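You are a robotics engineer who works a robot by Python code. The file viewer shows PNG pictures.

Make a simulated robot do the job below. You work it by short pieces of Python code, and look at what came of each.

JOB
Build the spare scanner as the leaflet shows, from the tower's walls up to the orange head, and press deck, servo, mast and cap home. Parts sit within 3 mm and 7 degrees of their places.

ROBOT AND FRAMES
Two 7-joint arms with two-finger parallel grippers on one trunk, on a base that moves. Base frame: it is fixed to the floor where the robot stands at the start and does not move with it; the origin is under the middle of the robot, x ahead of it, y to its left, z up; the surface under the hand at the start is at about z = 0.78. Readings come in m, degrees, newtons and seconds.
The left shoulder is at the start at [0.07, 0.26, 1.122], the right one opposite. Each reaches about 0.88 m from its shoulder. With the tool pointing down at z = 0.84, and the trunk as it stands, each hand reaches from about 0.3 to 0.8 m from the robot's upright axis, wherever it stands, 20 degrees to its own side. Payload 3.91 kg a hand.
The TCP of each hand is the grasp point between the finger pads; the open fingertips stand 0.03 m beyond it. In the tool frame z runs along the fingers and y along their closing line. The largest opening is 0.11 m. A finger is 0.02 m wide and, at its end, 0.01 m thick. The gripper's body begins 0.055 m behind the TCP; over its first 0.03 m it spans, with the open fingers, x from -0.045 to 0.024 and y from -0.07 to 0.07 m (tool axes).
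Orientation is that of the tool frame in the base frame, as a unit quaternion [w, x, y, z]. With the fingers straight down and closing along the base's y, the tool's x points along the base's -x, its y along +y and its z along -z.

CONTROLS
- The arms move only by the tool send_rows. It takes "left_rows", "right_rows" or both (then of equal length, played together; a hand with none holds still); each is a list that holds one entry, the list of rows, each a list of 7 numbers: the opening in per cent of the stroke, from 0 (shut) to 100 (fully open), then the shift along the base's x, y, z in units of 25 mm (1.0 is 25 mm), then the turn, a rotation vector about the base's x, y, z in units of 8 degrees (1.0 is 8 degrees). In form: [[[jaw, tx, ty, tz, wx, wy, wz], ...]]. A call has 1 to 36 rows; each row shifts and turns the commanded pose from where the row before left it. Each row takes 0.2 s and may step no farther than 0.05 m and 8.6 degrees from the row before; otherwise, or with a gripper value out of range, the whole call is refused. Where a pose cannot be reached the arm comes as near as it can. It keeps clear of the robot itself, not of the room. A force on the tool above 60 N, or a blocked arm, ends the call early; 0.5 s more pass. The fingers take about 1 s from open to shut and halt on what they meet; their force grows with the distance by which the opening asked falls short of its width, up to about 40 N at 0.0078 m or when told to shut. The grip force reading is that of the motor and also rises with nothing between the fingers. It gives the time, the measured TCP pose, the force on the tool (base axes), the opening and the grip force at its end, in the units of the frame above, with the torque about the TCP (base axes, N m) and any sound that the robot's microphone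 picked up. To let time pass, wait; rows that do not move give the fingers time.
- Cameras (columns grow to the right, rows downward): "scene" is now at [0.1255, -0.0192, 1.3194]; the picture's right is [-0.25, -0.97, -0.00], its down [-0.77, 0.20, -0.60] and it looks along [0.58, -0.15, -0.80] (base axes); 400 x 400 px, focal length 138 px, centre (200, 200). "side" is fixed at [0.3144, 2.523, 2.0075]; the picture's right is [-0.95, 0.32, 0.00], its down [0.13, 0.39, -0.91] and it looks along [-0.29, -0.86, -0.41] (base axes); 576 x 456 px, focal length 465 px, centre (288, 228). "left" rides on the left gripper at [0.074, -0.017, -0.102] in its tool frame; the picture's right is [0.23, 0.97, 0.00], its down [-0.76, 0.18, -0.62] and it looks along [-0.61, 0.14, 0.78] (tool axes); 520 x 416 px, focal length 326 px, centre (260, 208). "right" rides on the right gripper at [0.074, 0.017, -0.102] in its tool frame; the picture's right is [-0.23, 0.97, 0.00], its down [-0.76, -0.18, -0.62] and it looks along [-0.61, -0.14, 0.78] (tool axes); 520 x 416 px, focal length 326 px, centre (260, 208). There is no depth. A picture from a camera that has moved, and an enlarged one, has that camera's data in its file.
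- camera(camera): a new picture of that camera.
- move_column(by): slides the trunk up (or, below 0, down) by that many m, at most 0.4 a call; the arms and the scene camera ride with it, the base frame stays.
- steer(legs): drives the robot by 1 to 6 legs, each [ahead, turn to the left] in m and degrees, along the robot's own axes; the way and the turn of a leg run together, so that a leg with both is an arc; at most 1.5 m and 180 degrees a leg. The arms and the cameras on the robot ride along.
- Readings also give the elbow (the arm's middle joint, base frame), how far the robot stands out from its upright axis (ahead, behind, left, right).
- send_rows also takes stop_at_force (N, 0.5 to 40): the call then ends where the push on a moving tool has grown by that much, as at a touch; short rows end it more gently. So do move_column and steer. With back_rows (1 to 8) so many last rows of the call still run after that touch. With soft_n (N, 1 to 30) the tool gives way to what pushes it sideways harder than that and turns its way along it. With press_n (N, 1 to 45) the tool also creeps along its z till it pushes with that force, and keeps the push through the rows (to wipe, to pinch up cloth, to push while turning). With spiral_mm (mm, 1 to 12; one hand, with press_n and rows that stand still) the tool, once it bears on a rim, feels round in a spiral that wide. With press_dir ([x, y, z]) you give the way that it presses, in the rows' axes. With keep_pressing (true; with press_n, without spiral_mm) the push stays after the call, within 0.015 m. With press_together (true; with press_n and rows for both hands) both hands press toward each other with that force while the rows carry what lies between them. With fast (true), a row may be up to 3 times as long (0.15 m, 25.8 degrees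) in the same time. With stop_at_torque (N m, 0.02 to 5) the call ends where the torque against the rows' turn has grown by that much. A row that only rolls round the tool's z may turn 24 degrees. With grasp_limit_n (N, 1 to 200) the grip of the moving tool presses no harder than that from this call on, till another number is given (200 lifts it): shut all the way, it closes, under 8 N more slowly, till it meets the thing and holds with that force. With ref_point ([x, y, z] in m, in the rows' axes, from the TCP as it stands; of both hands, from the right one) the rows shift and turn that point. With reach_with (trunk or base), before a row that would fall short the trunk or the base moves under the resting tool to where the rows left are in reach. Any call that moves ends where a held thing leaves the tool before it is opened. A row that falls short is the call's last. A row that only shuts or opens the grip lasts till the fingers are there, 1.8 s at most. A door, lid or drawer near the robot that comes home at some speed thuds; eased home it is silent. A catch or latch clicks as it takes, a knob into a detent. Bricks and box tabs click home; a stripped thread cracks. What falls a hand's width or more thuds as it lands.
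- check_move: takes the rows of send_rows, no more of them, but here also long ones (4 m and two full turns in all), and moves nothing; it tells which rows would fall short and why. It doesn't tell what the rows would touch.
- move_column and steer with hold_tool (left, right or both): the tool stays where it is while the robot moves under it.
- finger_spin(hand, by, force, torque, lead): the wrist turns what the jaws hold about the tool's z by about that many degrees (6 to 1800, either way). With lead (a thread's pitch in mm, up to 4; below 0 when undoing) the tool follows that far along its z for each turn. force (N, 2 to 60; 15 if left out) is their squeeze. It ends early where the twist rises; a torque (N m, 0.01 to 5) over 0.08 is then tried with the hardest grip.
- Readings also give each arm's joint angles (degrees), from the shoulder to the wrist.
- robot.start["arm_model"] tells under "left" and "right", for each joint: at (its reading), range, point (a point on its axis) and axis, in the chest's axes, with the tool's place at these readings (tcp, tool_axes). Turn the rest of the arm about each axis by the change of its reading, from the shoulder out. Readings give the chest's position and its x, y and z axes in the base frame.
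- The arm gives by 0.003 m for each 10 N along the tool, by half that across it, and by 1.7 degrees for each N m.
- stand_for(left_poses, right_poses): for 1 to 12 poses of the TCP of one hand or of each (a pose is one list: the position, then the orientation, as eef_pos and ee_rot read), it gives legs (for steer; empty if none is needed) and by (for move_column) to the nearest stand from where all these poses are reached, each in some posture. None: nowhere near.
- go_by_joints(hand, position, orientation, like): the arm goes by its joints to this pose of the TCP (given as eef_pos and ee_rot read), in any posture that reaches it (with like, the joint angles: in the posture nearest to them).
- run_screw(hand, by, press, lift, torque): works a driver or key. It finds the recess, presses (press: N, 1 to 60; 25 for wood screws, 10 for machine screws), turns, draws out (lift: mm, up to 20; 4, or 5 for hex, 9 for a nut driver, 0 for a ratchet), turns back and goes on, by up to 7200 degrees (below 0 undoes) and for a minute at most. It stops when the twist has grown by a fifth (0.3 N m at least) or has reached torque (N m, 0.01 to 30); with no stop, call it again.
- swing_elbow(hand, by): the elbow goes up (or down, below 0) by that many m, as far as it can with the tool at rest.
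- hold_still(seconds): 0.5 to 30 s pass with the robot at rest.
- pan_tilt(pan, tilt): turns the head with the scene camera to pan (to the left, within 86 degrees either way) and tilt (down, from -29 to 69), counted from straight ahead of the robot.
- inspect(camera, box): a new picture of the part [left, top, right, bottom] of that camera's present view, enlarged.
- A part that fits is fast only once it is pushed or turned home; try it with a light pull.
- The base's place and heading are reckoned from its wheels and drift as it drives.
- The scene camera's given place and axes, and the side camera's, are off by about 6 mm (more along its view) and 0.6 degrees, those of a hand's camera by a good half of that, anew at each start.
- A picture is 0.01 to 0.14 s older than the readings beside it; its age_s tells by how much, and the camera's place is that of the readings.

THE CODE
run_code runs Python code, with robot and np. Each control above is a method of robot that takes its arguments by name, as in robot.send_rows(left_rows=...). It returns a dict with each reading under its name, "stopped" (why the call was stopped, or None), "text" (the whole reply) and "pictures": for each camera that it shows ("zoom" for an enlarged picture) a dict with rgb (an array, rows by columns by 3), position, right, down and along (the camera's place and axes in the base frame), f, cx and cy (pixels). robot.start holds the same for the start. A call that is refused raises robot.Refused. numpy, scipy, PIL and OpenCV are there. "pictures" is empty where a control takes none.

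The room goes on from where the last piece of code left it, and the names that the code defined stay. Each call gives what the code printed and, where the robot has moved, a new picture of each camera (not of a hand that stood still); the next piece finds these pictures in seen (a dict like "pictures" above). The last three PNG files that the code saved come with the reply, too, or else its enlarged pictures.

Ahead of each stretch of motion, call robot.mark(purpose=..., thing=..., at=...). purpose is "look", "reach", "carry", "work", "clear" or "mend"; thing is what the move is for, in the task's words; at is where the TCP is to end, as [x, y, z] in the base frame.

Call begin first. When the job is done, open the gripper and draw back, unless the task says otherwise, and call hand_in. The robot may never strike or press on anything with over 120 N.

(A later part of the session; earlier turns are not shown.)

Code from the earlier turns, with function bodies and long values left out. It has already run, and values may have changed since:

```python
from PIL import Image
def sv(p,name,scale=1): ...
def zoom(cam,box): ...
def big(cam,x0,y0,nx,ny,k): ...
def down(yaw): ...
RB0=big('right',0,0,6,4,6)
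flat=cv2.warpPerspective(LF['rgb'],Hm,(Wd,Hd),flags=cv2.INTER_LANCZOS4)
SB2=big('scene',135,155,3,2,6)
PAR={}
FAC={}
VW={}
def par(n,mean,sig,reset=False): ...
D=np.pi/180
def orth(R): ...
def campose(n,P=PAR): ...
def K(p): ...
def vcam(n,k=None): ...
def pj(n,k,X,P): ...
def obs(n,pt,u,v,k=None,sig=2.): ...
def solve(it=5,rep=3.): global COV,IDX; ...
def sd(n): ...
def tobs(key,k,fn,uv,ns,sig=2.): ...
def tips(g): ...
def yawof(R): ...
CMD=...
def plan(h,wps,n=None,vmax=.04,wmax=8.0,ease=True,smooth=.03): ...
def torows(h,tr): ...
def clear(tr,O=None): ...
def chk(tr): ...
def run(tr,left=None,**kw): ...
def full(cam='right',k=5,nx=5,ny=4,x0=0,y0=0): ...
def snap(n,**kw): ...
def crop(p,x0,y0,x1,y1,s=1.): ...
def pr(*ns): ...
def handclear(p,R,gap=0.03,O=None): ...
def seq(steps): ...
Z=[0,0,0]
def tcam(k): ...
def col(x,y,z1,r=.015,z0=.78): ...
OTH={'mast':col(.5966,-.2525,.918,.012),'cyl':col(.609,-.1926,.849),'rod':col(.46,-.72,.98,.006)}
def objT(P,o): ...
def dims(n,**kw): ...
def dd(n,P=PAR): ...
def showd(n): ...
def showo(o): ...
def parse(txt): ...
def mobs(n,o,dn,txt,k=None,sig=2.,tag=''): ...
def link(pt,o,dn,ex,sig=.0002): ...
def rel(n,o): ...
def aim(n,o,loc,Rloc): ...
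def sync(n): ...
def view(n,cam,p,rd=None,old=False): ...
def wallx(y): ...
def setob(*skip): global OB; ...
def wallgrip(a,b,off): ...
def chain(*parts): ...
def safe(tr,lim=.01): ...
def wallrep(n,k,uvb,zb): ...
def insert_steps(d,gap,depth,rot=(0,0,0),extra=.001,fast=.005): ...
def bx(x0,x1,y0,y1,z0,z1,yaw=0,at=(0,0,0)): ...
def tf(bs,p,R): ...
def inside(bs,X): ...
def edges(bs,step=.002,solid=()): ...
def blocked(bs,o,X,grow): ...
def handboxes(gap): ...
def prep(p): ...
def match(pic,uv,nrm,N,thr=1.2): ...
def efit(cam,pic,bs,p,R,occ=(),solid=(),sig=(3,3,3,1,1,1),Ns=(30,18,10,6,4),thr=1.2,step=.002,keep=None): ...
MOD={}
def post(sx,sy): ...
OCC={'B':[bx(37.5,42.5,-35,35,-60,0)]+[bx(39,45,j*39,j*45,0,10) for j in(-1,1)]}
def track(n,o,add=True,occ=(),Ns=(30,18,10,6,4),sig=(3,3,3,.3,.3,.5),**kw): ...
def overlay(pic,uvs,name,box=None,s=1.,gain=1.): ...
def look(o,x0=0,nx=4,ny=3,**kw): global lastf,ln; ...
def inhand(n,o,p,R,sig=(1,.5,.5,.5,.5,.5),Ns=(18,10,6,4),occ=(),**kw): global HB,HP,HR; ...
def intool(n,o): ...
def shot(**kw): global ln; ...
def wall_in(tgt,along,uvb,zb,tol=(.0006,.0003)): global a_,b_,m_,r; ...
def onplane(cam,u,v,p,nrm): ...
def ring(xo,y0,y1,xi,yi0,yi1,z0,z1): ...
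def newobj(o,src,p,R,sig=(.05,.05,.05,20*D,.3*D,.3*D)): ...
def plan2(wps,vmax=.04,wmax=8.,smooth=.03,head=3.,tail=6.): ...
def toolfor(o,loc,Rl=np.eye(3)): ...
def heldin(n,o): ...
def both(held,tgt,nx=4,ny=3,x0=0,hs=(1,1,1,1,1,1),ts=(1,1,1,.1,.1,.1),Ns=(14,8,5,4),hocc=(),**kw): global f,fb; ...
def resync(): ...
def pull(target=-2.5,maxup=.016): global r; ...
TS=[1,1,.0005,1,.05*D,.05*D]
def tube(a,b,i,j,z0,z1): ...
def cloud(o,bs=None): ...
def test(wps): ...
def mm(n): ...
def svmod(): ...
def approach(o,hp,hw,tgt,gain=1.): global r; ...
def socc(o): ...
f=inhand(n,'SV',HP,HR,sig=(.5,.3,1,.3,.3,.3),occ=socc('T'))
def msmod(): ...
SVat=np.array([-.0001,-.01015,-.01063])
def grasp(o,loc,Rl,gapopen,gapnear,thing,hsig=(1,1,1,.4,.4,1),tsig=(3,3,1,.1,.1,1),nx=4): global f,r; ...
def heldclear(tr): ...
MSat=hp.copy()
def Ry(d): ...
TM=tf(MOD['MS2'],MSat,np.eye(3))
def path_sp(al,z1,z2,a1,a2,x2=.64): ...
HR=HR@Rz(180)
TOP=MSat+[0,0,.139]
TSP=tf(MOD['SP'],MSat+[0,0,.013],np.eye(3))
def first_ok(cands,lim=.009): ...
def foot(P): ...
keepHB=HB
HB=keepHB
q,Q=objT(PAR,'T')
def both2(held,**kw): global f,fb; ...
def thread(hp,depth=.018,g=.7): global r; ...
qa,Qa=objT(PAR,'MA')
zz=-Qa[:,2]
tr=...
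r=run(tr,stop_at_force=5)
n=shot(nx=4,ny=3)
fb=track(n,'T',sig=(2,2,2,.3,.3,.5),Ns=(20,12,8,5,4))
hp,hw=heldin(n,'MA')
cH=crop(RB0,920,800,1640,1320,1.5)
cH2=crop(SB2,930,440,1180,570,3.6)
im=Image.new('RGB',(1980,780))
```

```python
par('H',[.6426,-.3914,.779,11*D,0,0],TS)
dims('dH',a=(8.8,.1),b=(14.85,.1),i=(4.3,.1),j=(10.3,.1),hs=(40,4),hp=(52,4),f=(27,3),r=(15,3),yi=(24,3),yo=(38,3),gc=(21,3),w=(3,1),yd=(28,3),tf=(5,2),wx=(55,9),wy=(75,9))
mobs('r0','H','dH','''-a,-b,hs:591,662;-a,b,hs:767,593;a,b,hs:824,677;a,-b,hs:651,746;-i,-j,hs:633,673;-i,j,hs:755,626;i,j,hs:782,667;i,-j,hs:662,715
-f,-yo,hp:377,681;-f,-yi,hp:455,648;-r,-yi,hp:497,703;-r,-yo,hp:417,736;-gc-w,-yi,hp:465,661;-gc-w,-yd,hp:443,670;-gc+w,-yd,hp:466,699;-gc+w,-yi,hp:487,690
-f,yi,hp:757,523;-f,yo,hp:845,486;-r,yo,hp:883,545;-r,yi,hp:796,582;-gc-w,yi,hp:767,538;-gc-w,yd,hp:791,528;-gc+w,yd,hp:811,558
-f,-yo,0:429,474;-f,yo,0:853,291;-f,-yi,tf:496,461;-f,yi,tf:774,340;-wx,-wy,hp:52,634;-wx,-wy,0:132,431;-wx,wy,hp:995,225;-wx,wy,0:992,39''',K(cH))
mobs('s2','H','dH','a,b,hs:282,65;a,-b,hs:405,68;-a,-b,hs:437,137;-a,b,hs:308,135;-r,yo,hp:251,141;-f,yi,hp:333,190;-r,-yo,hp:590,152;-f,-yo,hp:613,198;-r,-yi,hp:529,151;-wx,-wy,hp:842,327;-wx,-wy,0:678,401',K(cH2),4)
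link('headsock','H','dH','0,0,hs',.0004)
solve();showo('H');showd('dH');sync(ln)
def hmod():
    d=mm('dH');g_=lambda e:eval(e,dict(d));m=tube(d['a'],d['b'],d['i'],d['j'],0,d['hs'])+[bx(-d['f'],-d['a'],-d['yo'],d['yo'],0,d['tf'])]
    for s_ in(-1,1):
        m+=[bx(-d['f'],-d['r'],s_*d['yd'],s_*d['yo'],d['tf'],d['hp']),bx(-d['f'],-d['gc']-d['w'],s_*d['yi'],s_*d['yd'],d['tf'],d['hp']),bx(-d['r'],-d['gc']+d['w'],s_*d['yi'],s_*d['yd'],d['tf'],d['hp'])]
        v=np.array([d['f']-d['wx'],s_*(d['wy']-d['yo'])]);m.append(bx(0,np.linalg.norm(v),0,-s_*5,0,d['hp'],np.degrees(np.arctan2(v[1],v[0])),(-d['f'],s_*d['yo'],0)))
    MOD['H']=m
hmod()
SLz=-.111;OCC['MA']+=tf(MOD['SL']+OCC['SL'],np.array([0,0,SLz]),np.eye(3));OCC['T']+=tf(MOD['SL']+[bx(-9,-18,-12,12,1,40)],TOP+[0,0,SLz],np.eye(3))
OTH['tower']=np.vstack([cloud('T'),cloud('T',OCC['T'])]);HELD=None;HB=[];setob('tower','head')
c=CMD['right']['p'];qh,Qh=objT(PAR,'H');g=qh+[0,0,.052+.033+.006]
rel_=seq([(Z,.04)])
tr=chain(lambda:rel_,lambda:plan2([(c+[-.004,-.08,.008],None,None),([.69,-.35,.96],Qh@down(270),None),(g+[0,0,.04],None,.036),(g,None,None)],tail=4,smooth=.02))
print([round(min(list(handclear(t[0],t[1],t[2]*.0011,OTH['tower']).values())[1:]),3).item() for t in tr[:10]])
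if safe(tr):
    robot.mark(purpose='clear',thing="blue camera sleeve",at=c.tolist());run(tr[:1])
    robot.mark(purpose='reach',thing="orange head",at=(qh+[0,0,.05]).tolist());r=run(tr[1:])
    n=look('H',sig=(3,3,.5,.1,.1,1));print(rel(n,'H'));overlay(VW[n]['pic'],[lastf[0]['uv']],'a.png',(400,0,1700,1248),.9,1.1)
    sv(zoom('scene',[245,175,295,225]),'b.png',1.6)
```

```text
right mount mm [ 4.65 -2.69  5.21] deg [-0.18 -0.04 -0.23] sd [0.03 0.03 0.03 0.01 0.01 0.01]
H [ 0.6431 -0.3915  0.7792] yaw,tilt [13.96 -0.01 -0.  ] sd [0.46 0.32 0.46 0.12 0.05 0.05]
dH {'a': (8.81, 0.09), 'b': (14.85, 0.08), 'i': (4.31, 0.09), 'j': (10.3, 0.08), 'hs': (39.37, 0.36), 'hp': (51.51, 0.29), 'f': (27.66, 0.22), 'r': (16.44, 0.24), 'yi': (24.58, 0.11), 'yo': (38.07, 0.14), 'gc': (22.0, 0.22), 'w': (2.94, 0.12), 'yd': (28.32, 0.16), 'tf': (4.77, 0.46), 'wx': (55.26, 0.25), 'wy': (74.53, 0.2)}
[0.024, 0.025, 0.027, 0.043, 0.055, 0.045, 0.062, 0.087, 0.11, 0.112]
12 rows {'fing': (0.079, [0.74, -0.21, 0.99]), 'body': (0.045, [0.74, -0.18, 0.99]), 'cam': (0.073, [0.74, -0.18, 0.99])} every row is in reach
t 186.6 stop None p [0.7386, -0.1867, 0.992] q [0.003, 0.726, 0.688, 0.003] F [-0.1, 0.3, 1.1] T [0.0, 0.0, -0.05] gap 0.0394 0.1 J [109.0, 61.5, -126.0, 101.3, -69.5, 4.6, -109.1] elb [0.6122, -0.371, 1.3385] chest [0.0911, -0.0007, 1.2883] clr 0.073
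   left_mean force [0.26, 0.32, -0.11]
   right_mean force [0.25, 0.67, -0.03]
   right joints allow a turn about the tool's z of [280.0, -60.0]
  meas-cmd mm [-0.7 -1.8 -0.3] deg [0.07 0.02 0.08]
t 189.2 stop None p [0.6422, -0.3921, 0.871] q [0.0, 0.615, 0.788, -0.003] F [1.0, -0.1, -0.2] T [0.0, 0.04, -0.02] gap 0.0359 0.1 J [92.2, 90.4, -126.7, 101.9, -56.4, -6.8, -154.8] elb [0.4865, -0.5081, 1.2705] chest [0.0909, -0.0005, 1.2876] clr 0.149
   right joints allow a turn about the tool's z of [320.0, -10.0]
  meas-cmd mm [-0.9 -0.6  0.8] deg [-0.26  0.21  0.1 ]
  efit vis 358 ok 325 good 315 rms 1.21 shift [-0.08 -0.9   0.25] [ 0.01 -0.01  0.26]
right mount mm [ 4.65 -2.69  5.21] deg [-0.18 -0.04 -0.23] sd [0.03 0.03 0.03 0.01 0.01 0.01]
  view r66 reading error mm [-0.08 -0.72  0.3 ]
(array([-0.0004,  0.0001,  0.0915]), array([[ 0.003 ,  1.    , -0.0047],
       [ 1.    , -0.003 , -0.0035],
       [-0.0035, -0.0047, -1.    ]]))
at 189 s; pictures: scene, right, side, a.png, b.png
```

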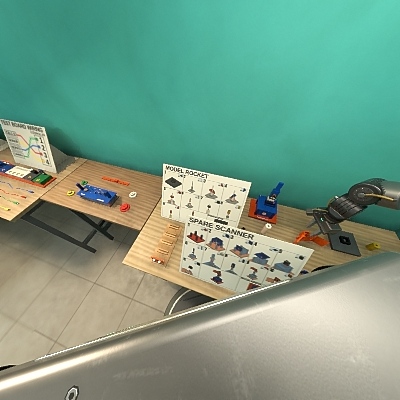

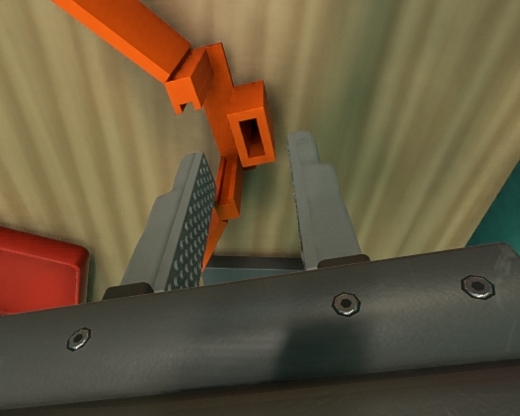

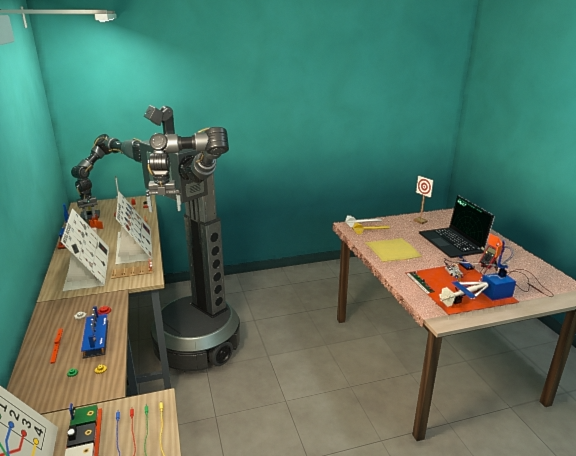

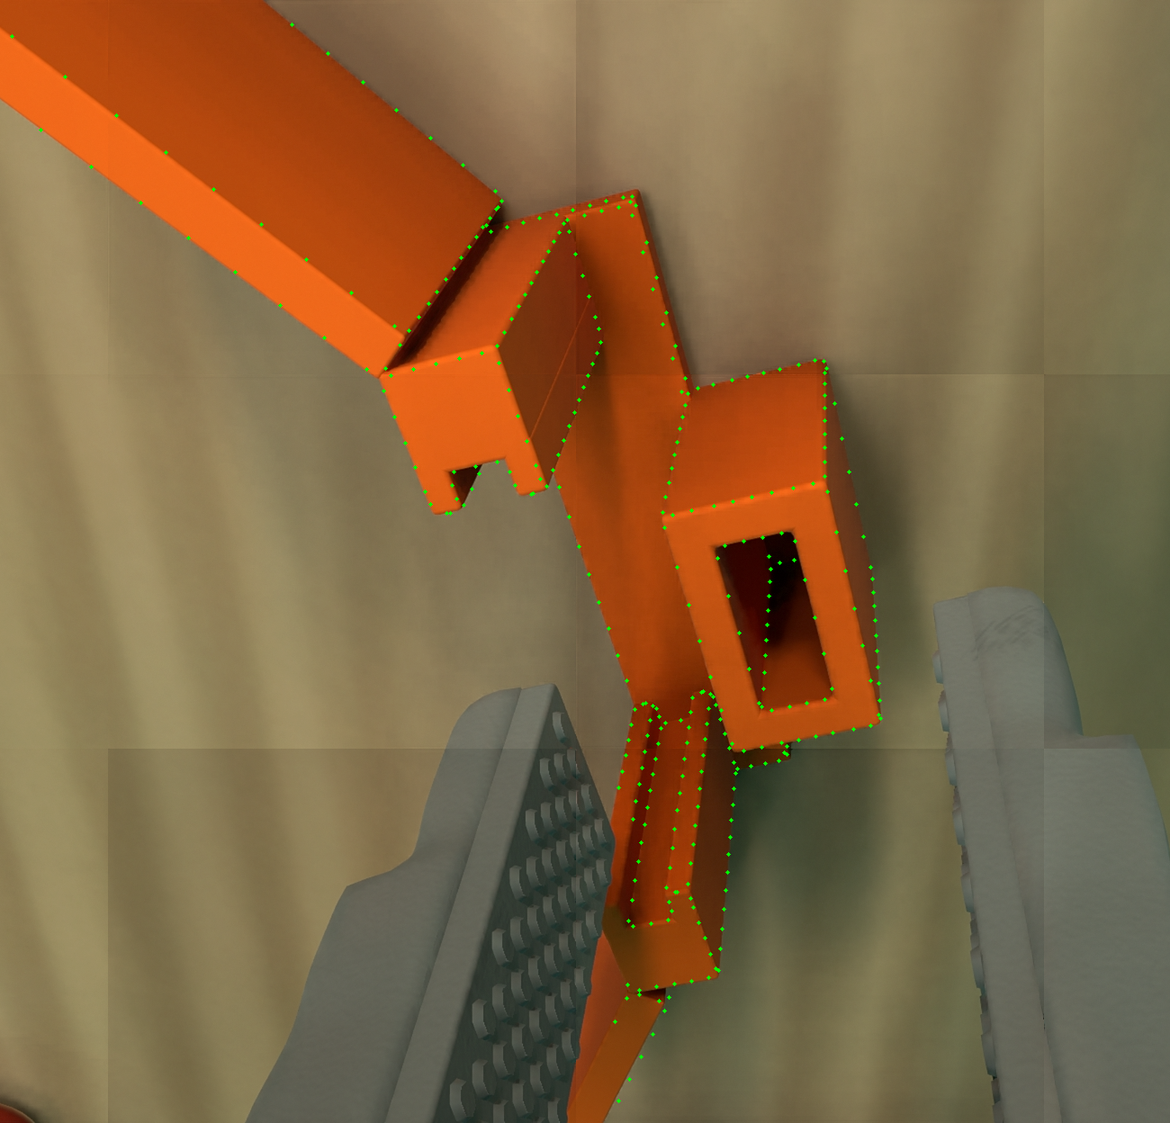

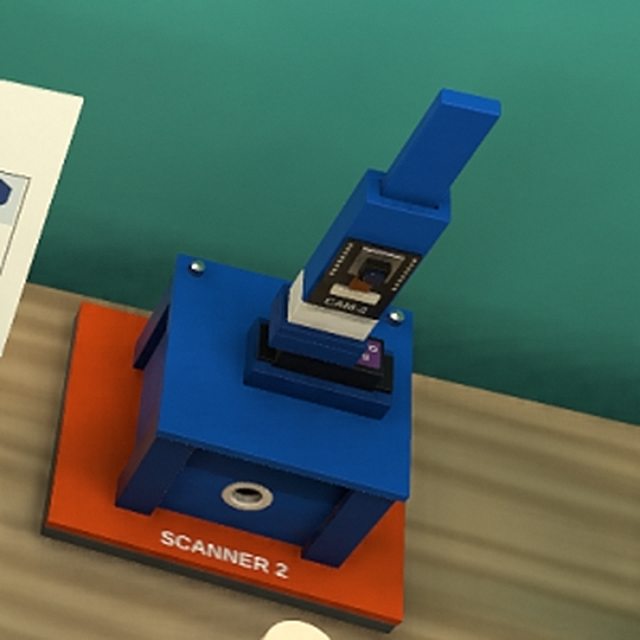

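```python
import inspect as _i
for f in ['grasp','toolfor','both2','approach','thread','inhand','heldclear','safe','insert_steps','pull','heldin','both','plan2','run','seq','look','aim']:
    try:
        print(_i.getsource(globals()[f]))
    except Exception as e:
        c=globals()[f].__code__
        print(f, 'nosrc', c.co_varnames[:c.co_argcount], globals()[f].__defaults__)
print(CMD['right'])
print(HELD, list(OTH.keys()))
```

```text
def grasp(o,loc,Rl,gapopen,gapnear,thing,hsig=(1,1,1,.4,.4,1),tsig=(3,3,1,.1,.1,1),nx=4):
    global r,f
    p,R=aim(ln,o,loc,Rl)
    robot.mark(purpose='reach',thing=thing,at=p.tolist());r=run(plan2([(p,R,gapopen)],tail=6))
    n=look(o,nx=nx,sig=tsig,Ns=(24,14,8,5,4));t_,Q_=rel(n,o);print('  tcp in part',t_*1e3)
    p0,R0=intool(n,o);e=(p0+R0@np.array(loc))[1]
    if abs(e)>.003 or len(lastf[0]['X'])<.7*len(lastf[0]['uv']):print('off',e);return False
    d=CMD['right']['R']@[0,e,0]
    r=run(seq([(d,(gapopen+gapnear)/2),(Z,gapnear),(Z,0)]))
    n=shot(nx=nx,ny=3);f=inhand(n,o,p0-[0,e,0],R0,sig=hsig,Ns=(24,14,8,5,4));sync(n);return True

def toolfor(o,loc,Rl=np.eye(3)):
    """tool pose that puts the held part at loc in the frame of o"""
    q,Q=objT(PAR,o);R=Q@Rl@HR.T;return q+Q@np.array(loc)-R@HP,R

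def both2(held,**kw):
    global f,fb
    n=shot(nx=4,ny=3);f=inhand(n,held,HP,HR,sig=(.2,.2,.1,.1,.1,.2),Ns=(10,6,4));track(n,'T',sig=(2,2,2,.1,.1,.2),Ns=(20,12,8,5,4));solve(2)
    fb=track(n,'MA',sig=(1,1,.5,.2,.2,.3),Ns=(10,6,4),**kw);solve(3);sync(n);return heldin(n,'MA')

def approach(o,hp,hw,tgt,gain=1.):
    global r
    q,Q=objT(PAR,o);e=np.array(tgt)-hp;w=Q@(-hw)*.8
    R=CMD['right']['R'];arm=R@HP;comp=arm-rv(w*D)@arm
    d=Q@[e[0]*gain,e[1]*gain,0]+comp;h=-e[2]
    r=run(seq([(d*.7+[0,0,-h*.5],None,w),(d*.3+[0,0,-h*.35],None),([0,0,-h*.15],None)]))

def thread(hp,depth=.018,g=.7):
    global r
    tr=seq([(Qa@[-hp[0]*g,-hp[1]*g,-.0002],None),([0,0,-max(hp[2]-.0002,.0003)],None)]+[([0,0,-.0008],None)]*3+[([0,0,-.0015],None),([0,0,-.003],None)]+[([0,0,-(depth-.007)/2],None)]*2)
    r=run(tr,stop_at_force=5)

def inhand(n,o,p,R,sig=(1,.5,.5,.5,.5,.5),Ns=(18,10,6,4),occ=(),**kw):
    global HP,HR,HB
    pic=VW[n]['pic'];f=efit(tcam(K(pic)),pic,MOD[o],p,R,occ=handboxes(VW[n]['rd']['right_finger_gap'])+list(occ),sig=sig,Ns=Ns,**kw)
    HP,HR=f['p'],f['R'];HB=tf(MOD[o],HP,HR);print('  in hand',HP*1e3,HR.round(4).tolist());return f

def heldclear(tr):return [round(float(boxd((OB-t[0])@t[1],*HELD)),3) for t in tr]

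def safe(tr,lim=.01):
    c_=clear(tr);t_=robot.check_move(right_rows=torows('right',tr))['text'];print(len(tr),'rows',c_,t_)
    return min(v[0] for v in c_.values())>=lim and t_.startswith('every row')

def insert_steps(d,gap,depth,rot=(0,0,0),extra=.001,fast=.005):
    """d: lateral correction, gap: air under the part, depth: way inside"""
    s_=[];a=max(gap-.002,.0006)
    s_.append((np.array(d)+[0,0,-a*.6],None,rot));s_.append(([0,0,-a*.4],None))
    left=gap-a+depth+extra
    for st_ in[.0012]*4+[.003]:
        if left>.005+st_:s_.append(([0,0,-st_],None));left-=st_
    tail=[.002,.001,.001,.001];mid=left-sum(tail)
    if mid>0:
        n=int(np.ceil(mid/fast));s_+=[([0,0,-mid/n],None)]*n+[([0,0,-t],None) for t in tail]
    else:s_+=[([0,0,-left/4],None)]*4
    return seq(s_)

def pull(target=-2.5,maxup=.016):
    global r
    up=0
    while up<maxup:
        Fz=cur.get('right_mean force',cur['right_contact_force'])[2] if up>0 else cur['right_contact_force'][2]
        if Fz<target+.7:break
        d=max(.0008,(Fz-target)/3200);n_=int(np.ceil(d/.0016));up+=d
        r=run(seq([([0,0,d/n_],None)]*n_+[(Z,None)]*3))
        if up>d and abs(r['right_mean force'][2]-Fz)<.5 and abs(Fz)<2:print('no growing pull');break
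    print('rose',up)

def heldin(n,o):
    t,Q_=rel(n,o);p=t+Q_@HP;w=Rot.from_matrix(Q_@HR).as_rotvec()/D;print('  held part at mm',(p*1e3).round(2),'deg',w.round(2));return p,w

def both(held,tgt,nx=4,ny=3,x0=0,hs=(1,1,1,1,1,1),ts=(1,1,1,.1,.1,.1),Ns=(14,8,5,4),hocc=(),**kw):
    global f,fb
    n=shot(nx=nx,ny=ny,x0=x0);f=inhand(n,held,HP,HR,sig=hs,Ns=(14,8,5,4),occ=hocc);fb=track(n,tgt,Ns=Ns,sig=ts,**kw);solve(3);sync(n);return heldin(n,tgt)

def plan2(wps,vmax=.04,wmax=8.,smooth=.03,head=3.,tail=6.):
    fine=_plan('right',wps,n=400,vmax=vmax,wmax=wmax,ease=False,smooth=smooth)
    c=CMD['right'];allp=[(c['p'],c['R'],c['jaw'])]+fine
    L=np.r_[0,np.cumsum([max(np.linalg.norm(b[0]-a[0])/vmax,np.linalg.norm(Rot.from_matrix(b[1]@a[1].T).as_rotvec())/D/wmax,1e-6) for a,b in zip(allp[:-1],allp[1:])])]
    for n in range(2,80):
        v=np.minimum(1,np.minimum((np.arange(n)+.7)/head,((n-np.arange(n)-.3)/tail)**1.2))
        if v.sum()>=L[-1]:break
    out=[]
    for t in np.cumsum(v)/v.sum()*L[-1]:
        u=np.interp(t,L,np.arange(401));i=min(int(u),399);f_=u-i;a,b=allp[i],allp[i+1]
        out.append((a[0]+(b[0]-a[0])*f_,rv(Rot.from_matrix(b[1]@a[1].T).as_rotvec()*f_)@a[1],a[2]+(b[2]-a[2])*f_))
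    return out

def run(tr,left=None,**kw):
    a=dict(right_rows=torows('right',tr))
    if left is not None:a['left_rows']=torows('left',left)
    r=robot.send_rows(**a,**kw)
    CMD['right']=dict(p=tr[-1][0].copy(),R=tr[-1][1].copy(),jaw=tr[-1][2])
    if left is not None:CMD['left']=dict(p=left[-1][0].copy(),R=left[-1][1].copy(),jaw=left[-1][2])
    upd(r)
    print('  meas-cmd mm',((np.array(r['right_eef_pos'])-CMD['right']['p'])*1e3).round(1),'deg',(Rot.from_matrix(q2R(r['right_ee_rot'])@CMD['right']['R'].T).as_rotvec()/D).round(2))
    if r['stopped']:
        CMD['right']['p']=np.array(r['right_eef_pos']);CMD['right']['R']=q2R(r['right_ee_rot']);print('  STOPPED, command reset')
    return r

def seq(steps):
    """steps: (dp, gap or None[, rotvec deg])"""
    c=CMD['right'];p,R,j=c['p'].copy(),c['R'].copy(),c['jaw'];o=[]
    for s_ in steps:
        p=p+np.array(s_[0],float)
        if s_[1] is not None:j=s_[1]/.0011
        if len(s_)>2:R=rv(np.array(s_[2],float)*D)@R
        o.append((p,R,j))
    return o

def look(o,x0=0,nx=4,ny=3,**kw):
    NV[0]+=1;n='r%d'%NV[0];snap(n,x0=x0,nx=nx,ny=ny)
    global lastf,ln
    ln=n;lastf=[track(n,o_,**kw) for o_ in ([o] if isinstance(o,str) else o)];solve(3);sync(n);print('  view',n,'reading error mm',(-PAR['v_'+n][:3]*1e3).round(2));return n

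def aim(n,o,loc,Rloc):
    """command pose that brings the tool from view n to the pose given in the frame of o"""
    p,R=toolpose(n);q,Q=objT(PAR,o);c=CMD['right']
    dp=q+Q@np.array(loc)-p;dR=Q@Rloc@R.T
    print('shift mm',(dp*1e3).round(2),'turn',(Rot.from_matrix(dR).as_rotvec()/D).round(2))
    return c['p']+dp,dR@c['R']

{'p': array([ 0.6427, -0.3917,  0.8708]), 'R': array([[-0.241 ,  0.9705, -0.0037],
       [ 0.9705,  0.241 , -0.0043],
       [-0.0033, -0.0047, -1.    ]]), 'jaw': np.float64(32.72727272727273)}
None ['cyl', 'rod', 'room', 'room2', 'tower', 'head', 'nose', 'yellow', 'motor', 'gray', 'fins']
at 189 s; pictures: none, as the robot has not moved
```

```python
from PIL import Image
a=robot.camera(camera='right')['pictures']['right'];b=robot.camera(camera='scene')['pictures']['scene']
Image.fromarray(np.array(a['rgb']).astype(np.uint8)).resize((1040,832)).save('a.png')
z=zoom('scene',[200,130,340,270]) 
print(type(z), z.keys() if isinstance(z,dict) else '')
Image.fromarray(np.array(z['rgb']).astype(np.uint8)).save('b.png')
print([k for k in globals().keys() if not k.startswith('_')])
```

```text
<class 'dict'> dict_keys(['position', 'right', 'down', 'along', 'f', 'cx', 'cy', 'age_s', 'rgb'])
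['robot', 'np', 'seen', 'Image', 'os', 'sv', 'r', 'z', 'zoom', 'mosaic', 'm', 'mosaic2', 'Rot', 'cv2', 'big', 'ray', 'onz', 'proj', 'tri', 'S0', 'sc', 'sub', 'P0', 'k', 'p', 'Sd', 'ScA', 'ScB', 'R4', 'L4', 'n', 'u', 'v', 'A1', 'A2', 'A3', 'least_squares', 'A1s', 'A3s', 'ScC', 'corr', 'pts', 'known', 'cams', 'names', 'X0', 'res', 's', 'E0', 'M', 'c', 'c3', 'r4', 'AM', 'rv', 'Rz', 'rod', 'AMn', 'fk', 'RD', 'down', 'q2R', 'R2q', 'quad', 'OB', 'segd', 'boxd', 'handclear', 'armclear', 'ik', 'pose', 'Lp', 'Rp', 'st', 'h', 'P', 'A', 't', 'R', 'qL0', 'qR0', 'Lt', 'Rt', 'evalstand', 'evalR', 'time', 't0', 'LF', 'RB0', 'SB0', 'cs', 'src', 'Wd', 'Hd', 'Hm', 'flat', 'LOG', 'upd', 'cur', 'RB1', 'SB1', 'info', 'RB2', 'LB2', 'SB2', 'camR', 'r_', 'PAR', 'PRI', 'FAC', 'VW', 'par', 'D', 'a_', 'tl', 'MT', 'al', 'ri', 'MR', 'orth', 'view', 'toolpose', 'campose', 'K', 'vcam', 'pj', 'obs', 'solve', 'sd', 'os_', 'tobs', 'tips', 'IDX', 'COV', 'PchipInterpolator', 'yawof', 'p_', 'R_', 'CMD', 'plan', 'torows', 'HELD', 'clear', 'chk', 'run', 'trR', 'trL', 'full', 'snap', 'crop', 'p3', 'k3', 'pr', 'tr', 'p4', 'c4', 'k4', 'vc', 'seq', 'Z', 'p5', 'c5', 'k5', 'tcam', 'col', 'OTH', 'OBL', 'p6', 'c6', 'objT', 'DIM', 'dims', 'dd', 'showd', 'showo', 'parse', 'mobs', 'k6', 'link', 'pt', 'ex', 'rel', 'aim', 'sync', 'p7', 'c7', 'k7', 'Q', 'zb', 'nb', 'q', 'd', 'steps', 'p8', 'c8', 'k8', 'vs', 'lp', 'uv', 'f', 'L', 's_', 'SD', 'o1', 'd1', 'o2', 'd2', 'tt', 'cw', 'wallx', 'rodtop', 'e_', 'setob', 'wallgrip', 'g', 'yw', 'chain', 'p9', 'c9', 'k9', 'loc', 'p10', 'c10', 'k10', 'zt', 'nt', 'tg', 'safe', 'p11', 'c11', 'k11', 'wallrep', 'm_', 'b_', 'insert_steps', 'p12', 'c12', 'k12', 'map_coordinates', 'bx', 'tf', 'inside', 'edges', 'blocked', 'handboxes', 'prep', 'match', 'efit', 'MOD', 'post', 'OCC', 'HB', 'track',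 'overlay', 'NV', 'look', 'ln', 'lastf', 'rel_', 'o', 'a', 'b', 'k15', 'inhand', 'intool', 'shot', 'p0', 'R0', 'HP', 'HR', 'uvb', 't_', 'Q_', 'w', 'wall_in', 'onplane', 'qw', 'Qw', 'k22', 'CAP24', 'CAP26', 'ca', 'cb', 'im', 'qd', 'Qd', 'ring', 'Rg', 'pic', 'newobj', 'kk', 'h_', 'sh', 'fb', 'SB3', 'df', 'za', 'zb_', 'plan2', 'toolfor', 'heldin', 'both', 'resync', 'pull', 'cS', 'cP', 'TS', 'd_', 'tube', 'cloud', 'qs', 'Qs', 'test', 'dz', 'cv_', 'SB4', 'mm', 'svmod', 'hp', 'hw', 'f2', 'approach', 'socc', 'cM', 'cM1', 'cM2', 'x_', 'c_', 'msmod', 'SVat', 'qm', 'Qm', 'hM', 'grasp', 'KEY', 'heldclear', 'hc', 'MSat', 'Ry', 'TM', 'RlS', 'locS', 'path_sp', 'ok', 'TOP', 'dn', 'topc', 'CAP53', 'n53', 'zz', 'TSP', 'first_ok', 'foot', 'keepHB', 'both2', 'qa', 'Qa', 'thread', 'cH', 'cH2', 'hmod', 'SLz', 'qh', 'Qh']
at 189 s; pictures: a.png, b.png
```

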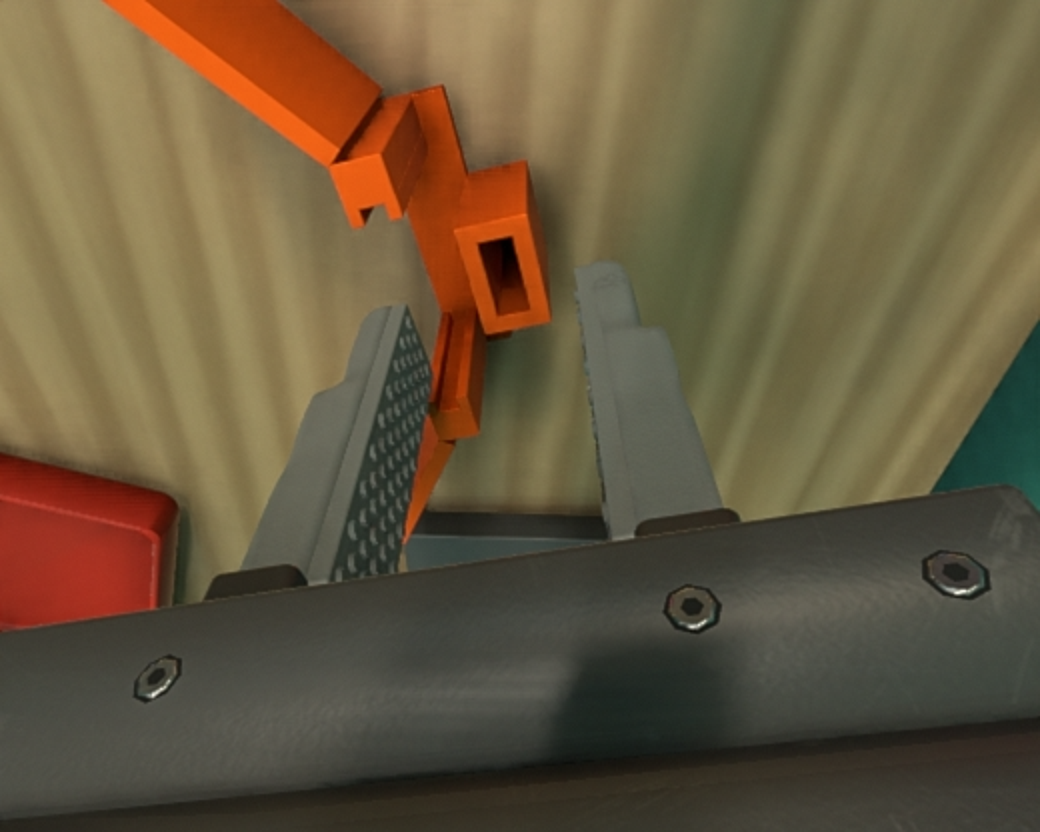

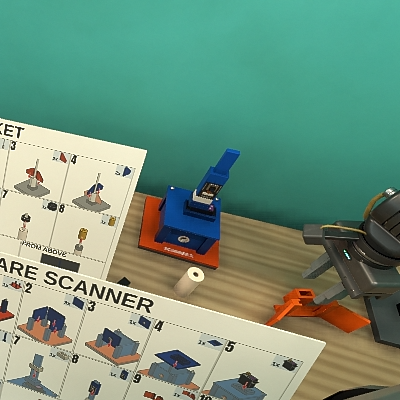

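```python
Image.fromarray(np.array(b['rgb']).astype(np.uint8)).resize((1000,1000)).save('a.png')
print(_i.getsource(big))
print(type(flat), getattr(flat,'shape',None))
Image.fromarray(np.array(flat).astype(np.uint8)).save('b.png')
```

```text
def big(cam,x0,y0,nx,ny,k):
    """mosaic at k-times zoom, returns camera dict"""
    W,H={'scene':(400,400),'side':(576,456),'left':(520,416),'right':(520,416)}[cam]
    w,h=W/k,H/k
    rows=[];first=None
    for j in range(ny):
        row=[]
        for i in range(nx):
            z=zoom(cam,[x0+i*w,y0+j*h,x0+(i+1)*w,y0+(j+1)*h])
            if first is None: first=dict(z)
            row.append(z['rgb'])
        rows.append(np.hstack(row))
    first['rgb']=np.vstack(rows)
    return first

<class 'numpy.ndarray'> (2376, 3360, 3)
at 189 s; pictures: a.png
```

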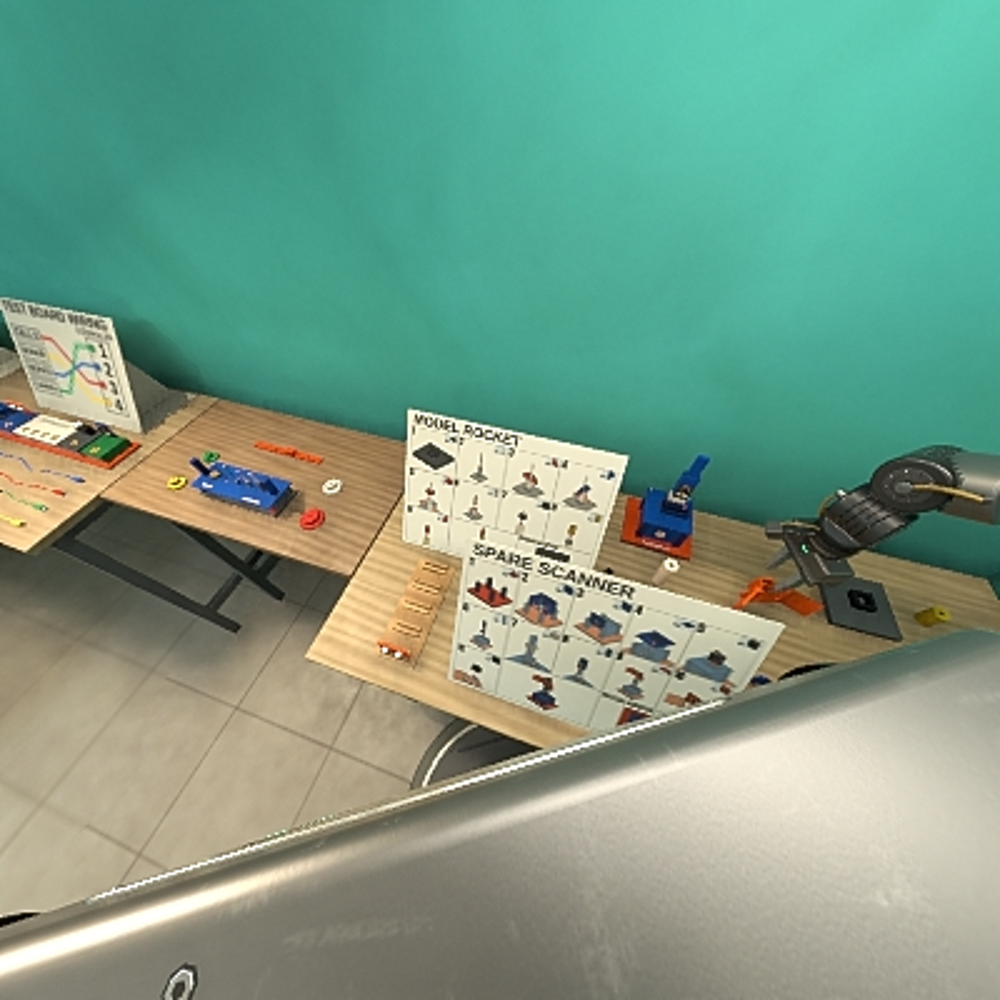

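```python
im_=Image.fromarray(np.array(flat).astype(np.uint8))
im_.resize((1680,1188)).save('a.png')
im_.crop((0,900,3360,2376)).resize((1960,861)).save('b.png')
```

```text
at 189 s; pictures: a.png, b.png
```

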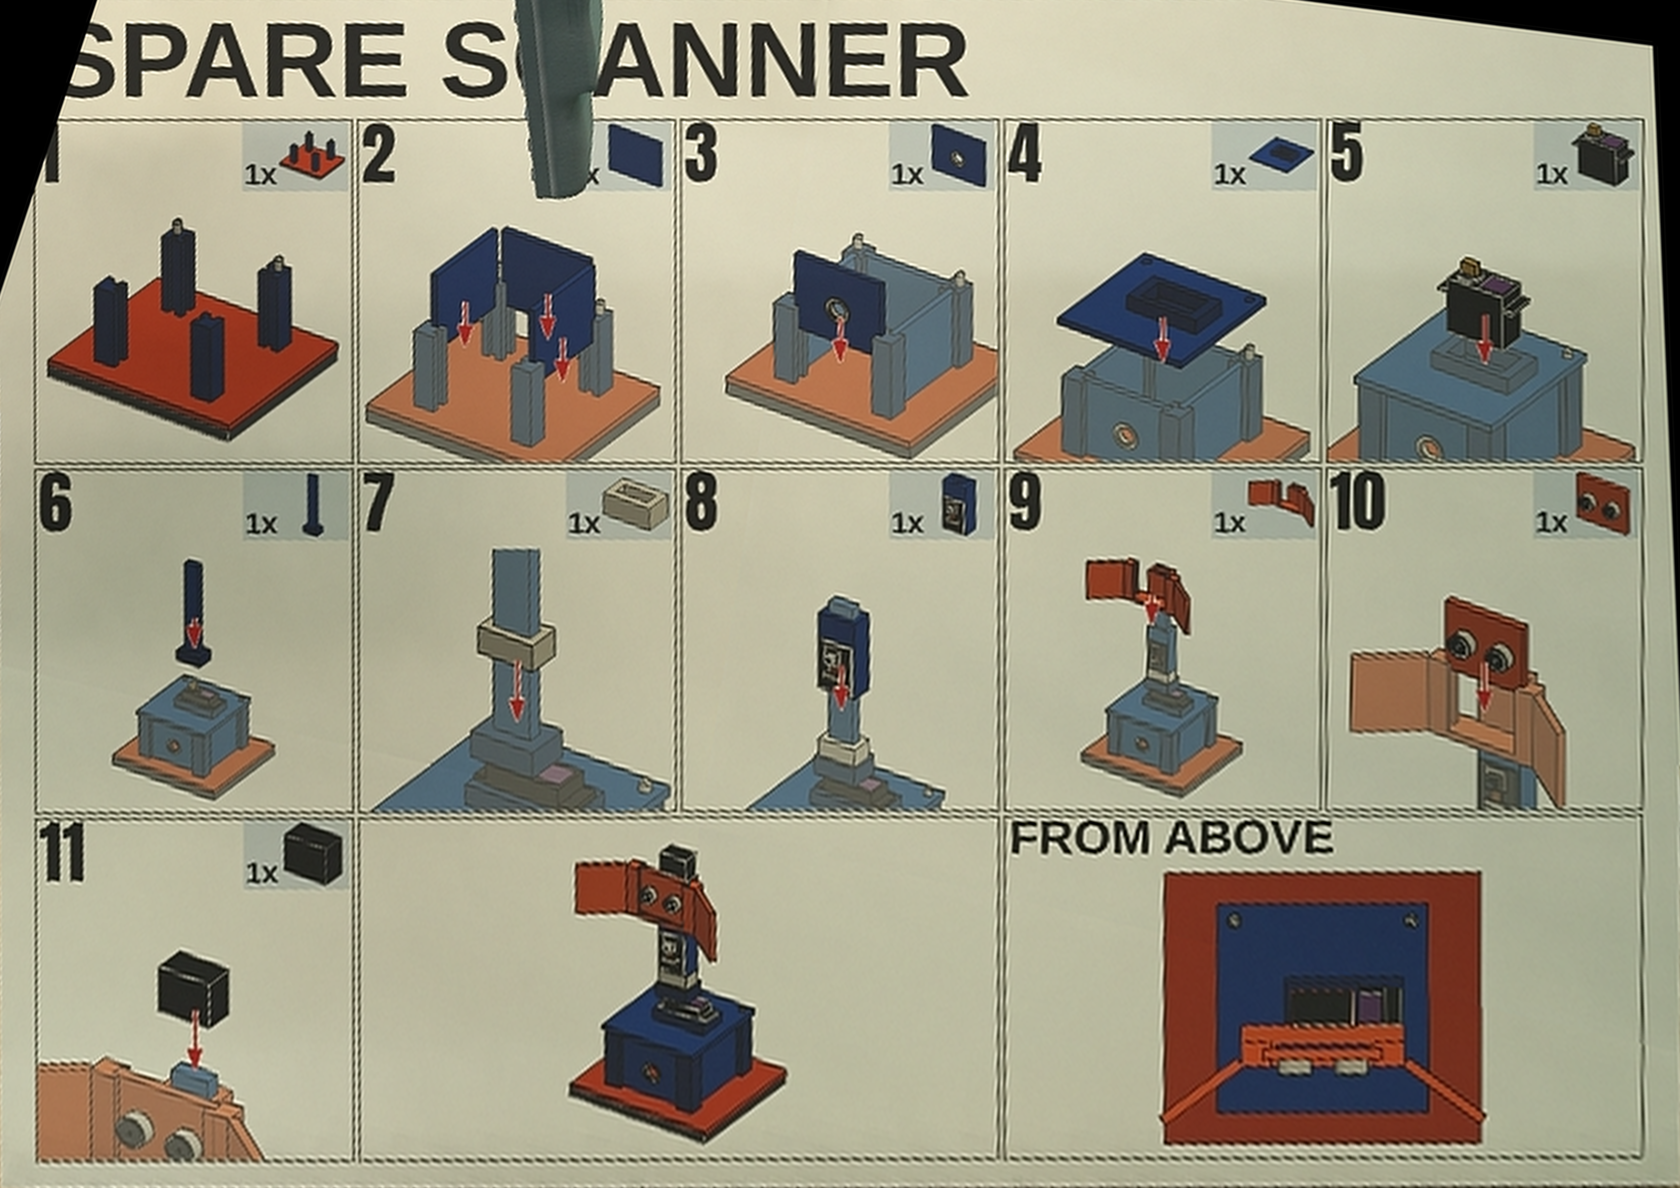

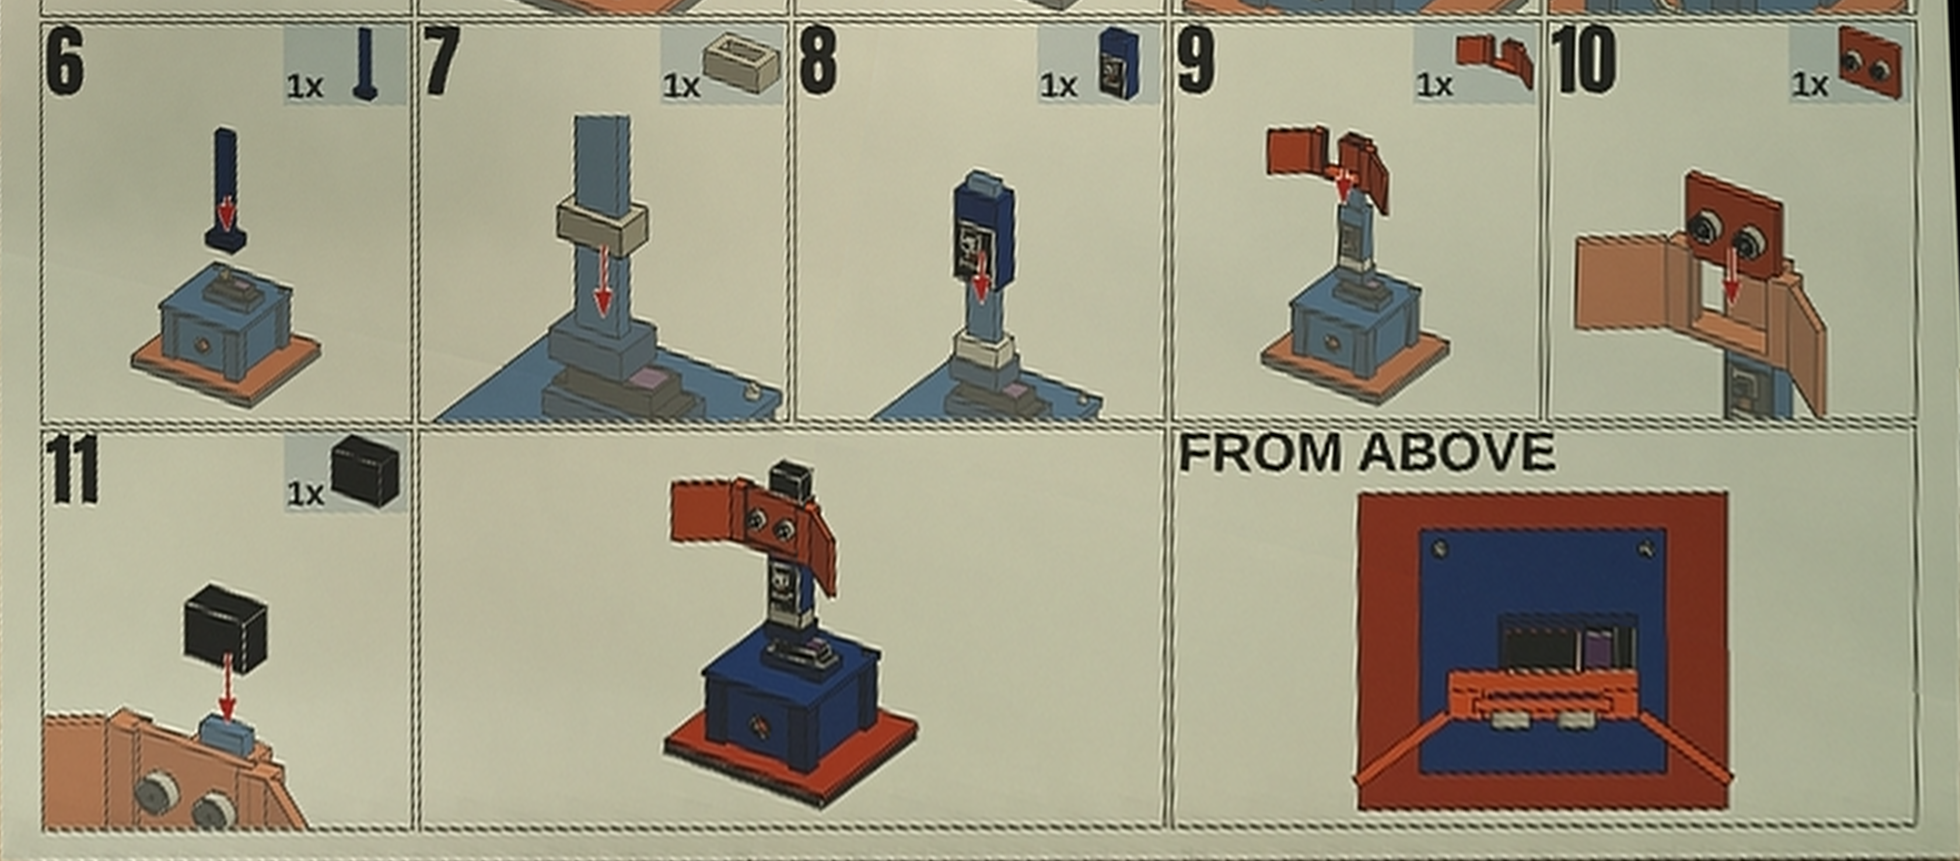

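```python
ok=grasp('H',[0,0,.047],down(270),.032,.024,'orange head',hsig=(1,1,1,.3,.3,.5),tsig=(3,3,.5,.1,.1,1));print(ok)
pic=VW[ln]['pic'];overlay(pic,[f['uv']] if ok else [lastf[0]['uv']],'a.png')
```

```text
shift mm [  0.43   0.03 -44.5 ] turn [ 0.26 -0.21  0.17]
t 190.7 stop None p [0.6437, -0.3918, 0.825] q [0.002, 0.612, 0.791, 0.001] F [0.0, 0.3, -0.6] T [0.01, 0.01, 0.0] gap 0.0326 0.0 J [84.5, 85.1, -130.9, 97.4, -43.9, -6.1, -154.8] elb [0.5153, -0.4926, 1.2614] chest [0.0911, -0.0006, 1.2876] clr 0.151
   right joints allow a turn about the tool's z of [320.0, -10.0]
  meas-cmd mm [ 0.6 -0.1 -1.3] deg [-0.06 -0.25  0.42]
  efit vis 254 ok 226 good 217 rms 1.48 shift [ 0.33 -1.12 -0.51] [ 0.   -0.02  0.1 ]
right mount mm [ 4.65 -2.69  5.21] deg [-0.18 -0.04 -0.23] sd [0.03 0.03 0.03 0.01 0.01 0.01]
  view r67 reading error mm [ 0.15 -0.88 -0.31]
  tcp in part [ 0.4388  0.039  46.1926]
t 191.9 stop None p [0.6434, -0.392, 0.8252] q [0.003, 0.611, 0.792, 0.0] F [-1.2, -0.3, 0.1] T [-0.02, -0.01, 0.02] gap 0.017 40.2 J [84.5, 85.2, -130.9, 97.4, -43.9, -6.1, -154.9] elb [0.5128, -0.4883, 1.2603] chest [0.0911, -0.0007, 1.2876] clr 0.151
   left_mean force [-0.07, 0.3, -0.09]
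   right_mean force [0.3, -0.03, -0.51]
   right joints allow a turn about the tool's z of [320.0, -10.0]
  meas-cmd mm [ 0.1 -0.1 -0. ] deg [-0.08 -0.09  0.26]
  efit vis 201 ok 172 good 165 rms 1.49 shift [ 0.13 -0.08  0.02] [-0.09  0.08 -0.67]
  in hand [ 0.2409 -0.1868 46.216 ] [[0.0069, 1.0, -0.0046], [1.0, -0.0069, 0.0009], [0.0009, -0.0046, -1.0]]
True
at 192 s; pictures: scene, right, side
```

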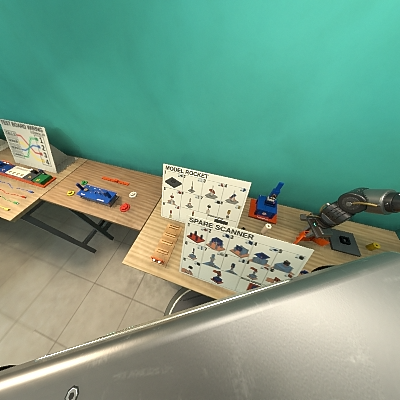

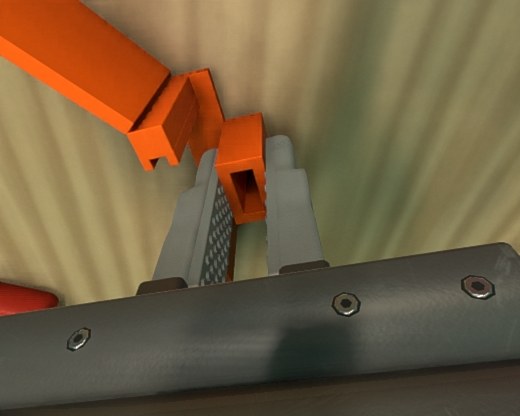

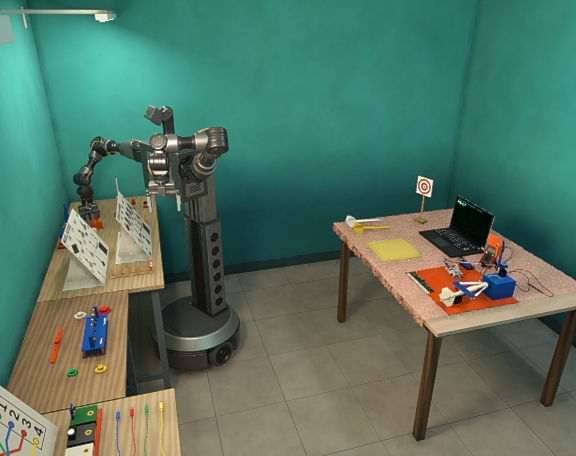

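```python
HELD=(np.array([-.077,-.057,-.006]),np.array([.077,.009,.0465]))
if 'head' in OTH: del OTH['head']
setob()
print('tower top',OTH['tower'][:,2].max())
p,R=toolfor('MA',[0,0,.010]);print(p,yawof(R))
c=CMD['right'];p0=c['p']
tr=plan2([(p0+[.004,0,.05],None,None),((.715,-.40,.96),None,None),((.745,-.335,1.035),R,None),((.744,-.285,1.11),R,None),((.741,-.22,1.125),R,None),(p+[0,0,.022],R,None),(p,R,None)],tail=7,smooth=.02)
print(safe(tr),heldclear(tr))
```

```text
tower top 1.0231361670772745
[ 0.7397 -0.1851  1.0795] -93.63078105841512
17 rows {'fing': (0.026, [0.74, -0.19, 1.08]), 'body': (0.035, [0.74, -0.33, 1.04]), 'cam': (0.063, [0.74, -0.31, 1.07]), 'held': (0.01, [0.74, -0.19, 1.08])} every row is in reach
True [0.038, 0.038, 0.053, 0.076, 0.099, 0.101, 0.081, 0.059, 0.04, 0.036, 0.047, 0.052, 0.044, 0.031, 0.019, 0.012, 0.01]
at 192 s; pictures: scene, side
```

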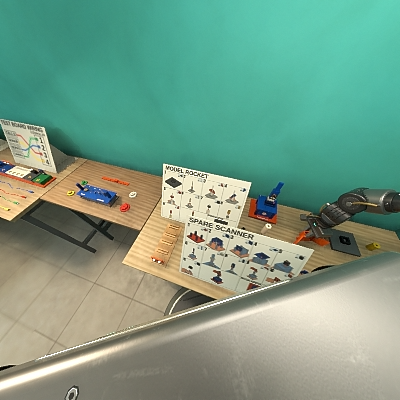

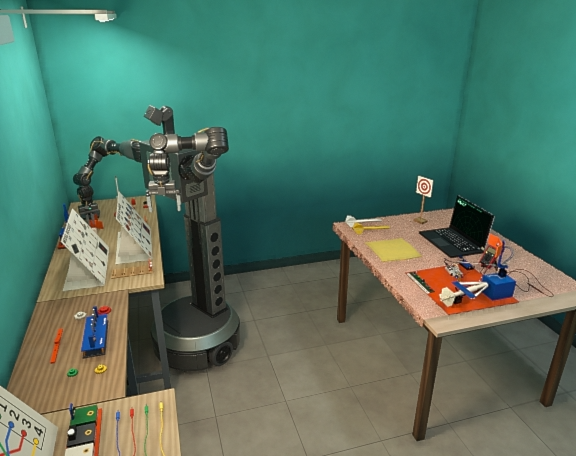

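```python
robot.mark(purpose='carry',thing='orange head',at=(p+[0,0,-.060]).tolist())
r=run(tr)
hp,hw=both2('H')
pic=VW[ln]['pic'];print(pic['rgb'].shape)
overlay(pic,[f['uv'],fb['uv']],'a.png',box=(0,0,1900,pic['rgb'].shape[0]),s=.9)
```

```text
t 195.7 stop None p [0.7383, -0.1842, 1.0806] q [-0.001, 0.731, 0.683, 0.0] F [-0.1, 0.3, 0.8] T [0.01, 0.01, 0.01] gap 0.0166 40.1 J [127.0, 58.7, -134.7, 103.4, -74.2, 15.1, -106.8] elb [0.5959, -0.3688, 1.398] chest [0.091, 0.0001, 1.2851] clr 0.072
   right joints allow a turn about the tool's z of [280.0, -60.0]
  meas-cmd mm [-1.4  0.9  1.1] deg [ 0.35  0.21 -0.26]
  efit vis 202 ok 166 good 153 rms 1.38 shift [0.07 0.02 0.02] [ 0.01  0.02 -0.06]
  in hand [ 0.3124 -0.1654 46.2353] [[0.0079, 1.0, -0.0049], [1.0, -0.0079, 0.0011], [0.0011, -0.0049, -1.0]]
  efit vis 156 ok 153 good 153 rms 0.90 shift [-0.27 -0.75  0.5 ] [0.01 0.   0.02]
right mount mm [ 4.65 -2.7   5.21] deg [-0.18 -0.04 -0.23] sd [0.03 0.03 0.03 0.01 0.01 0.01]
  efit vis 76 ok 76 good 76 rms 1.03 shift [ 0.07 -0.05  0.  ] [0.05 0.   0.04]
right mount mm [ 4.65 -2.7   5.21] deg [-0.18 -0.04 -0.23] sd [0.03 0.03 0.03 0.01 0.01 0.01]
  held part at mm [-0.94  1.79 11.32] deg [ 0.31  0.26 -0.31]
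(1248, 2080, 3)
at 196 s; pictures: scene, right, side, a.png
```

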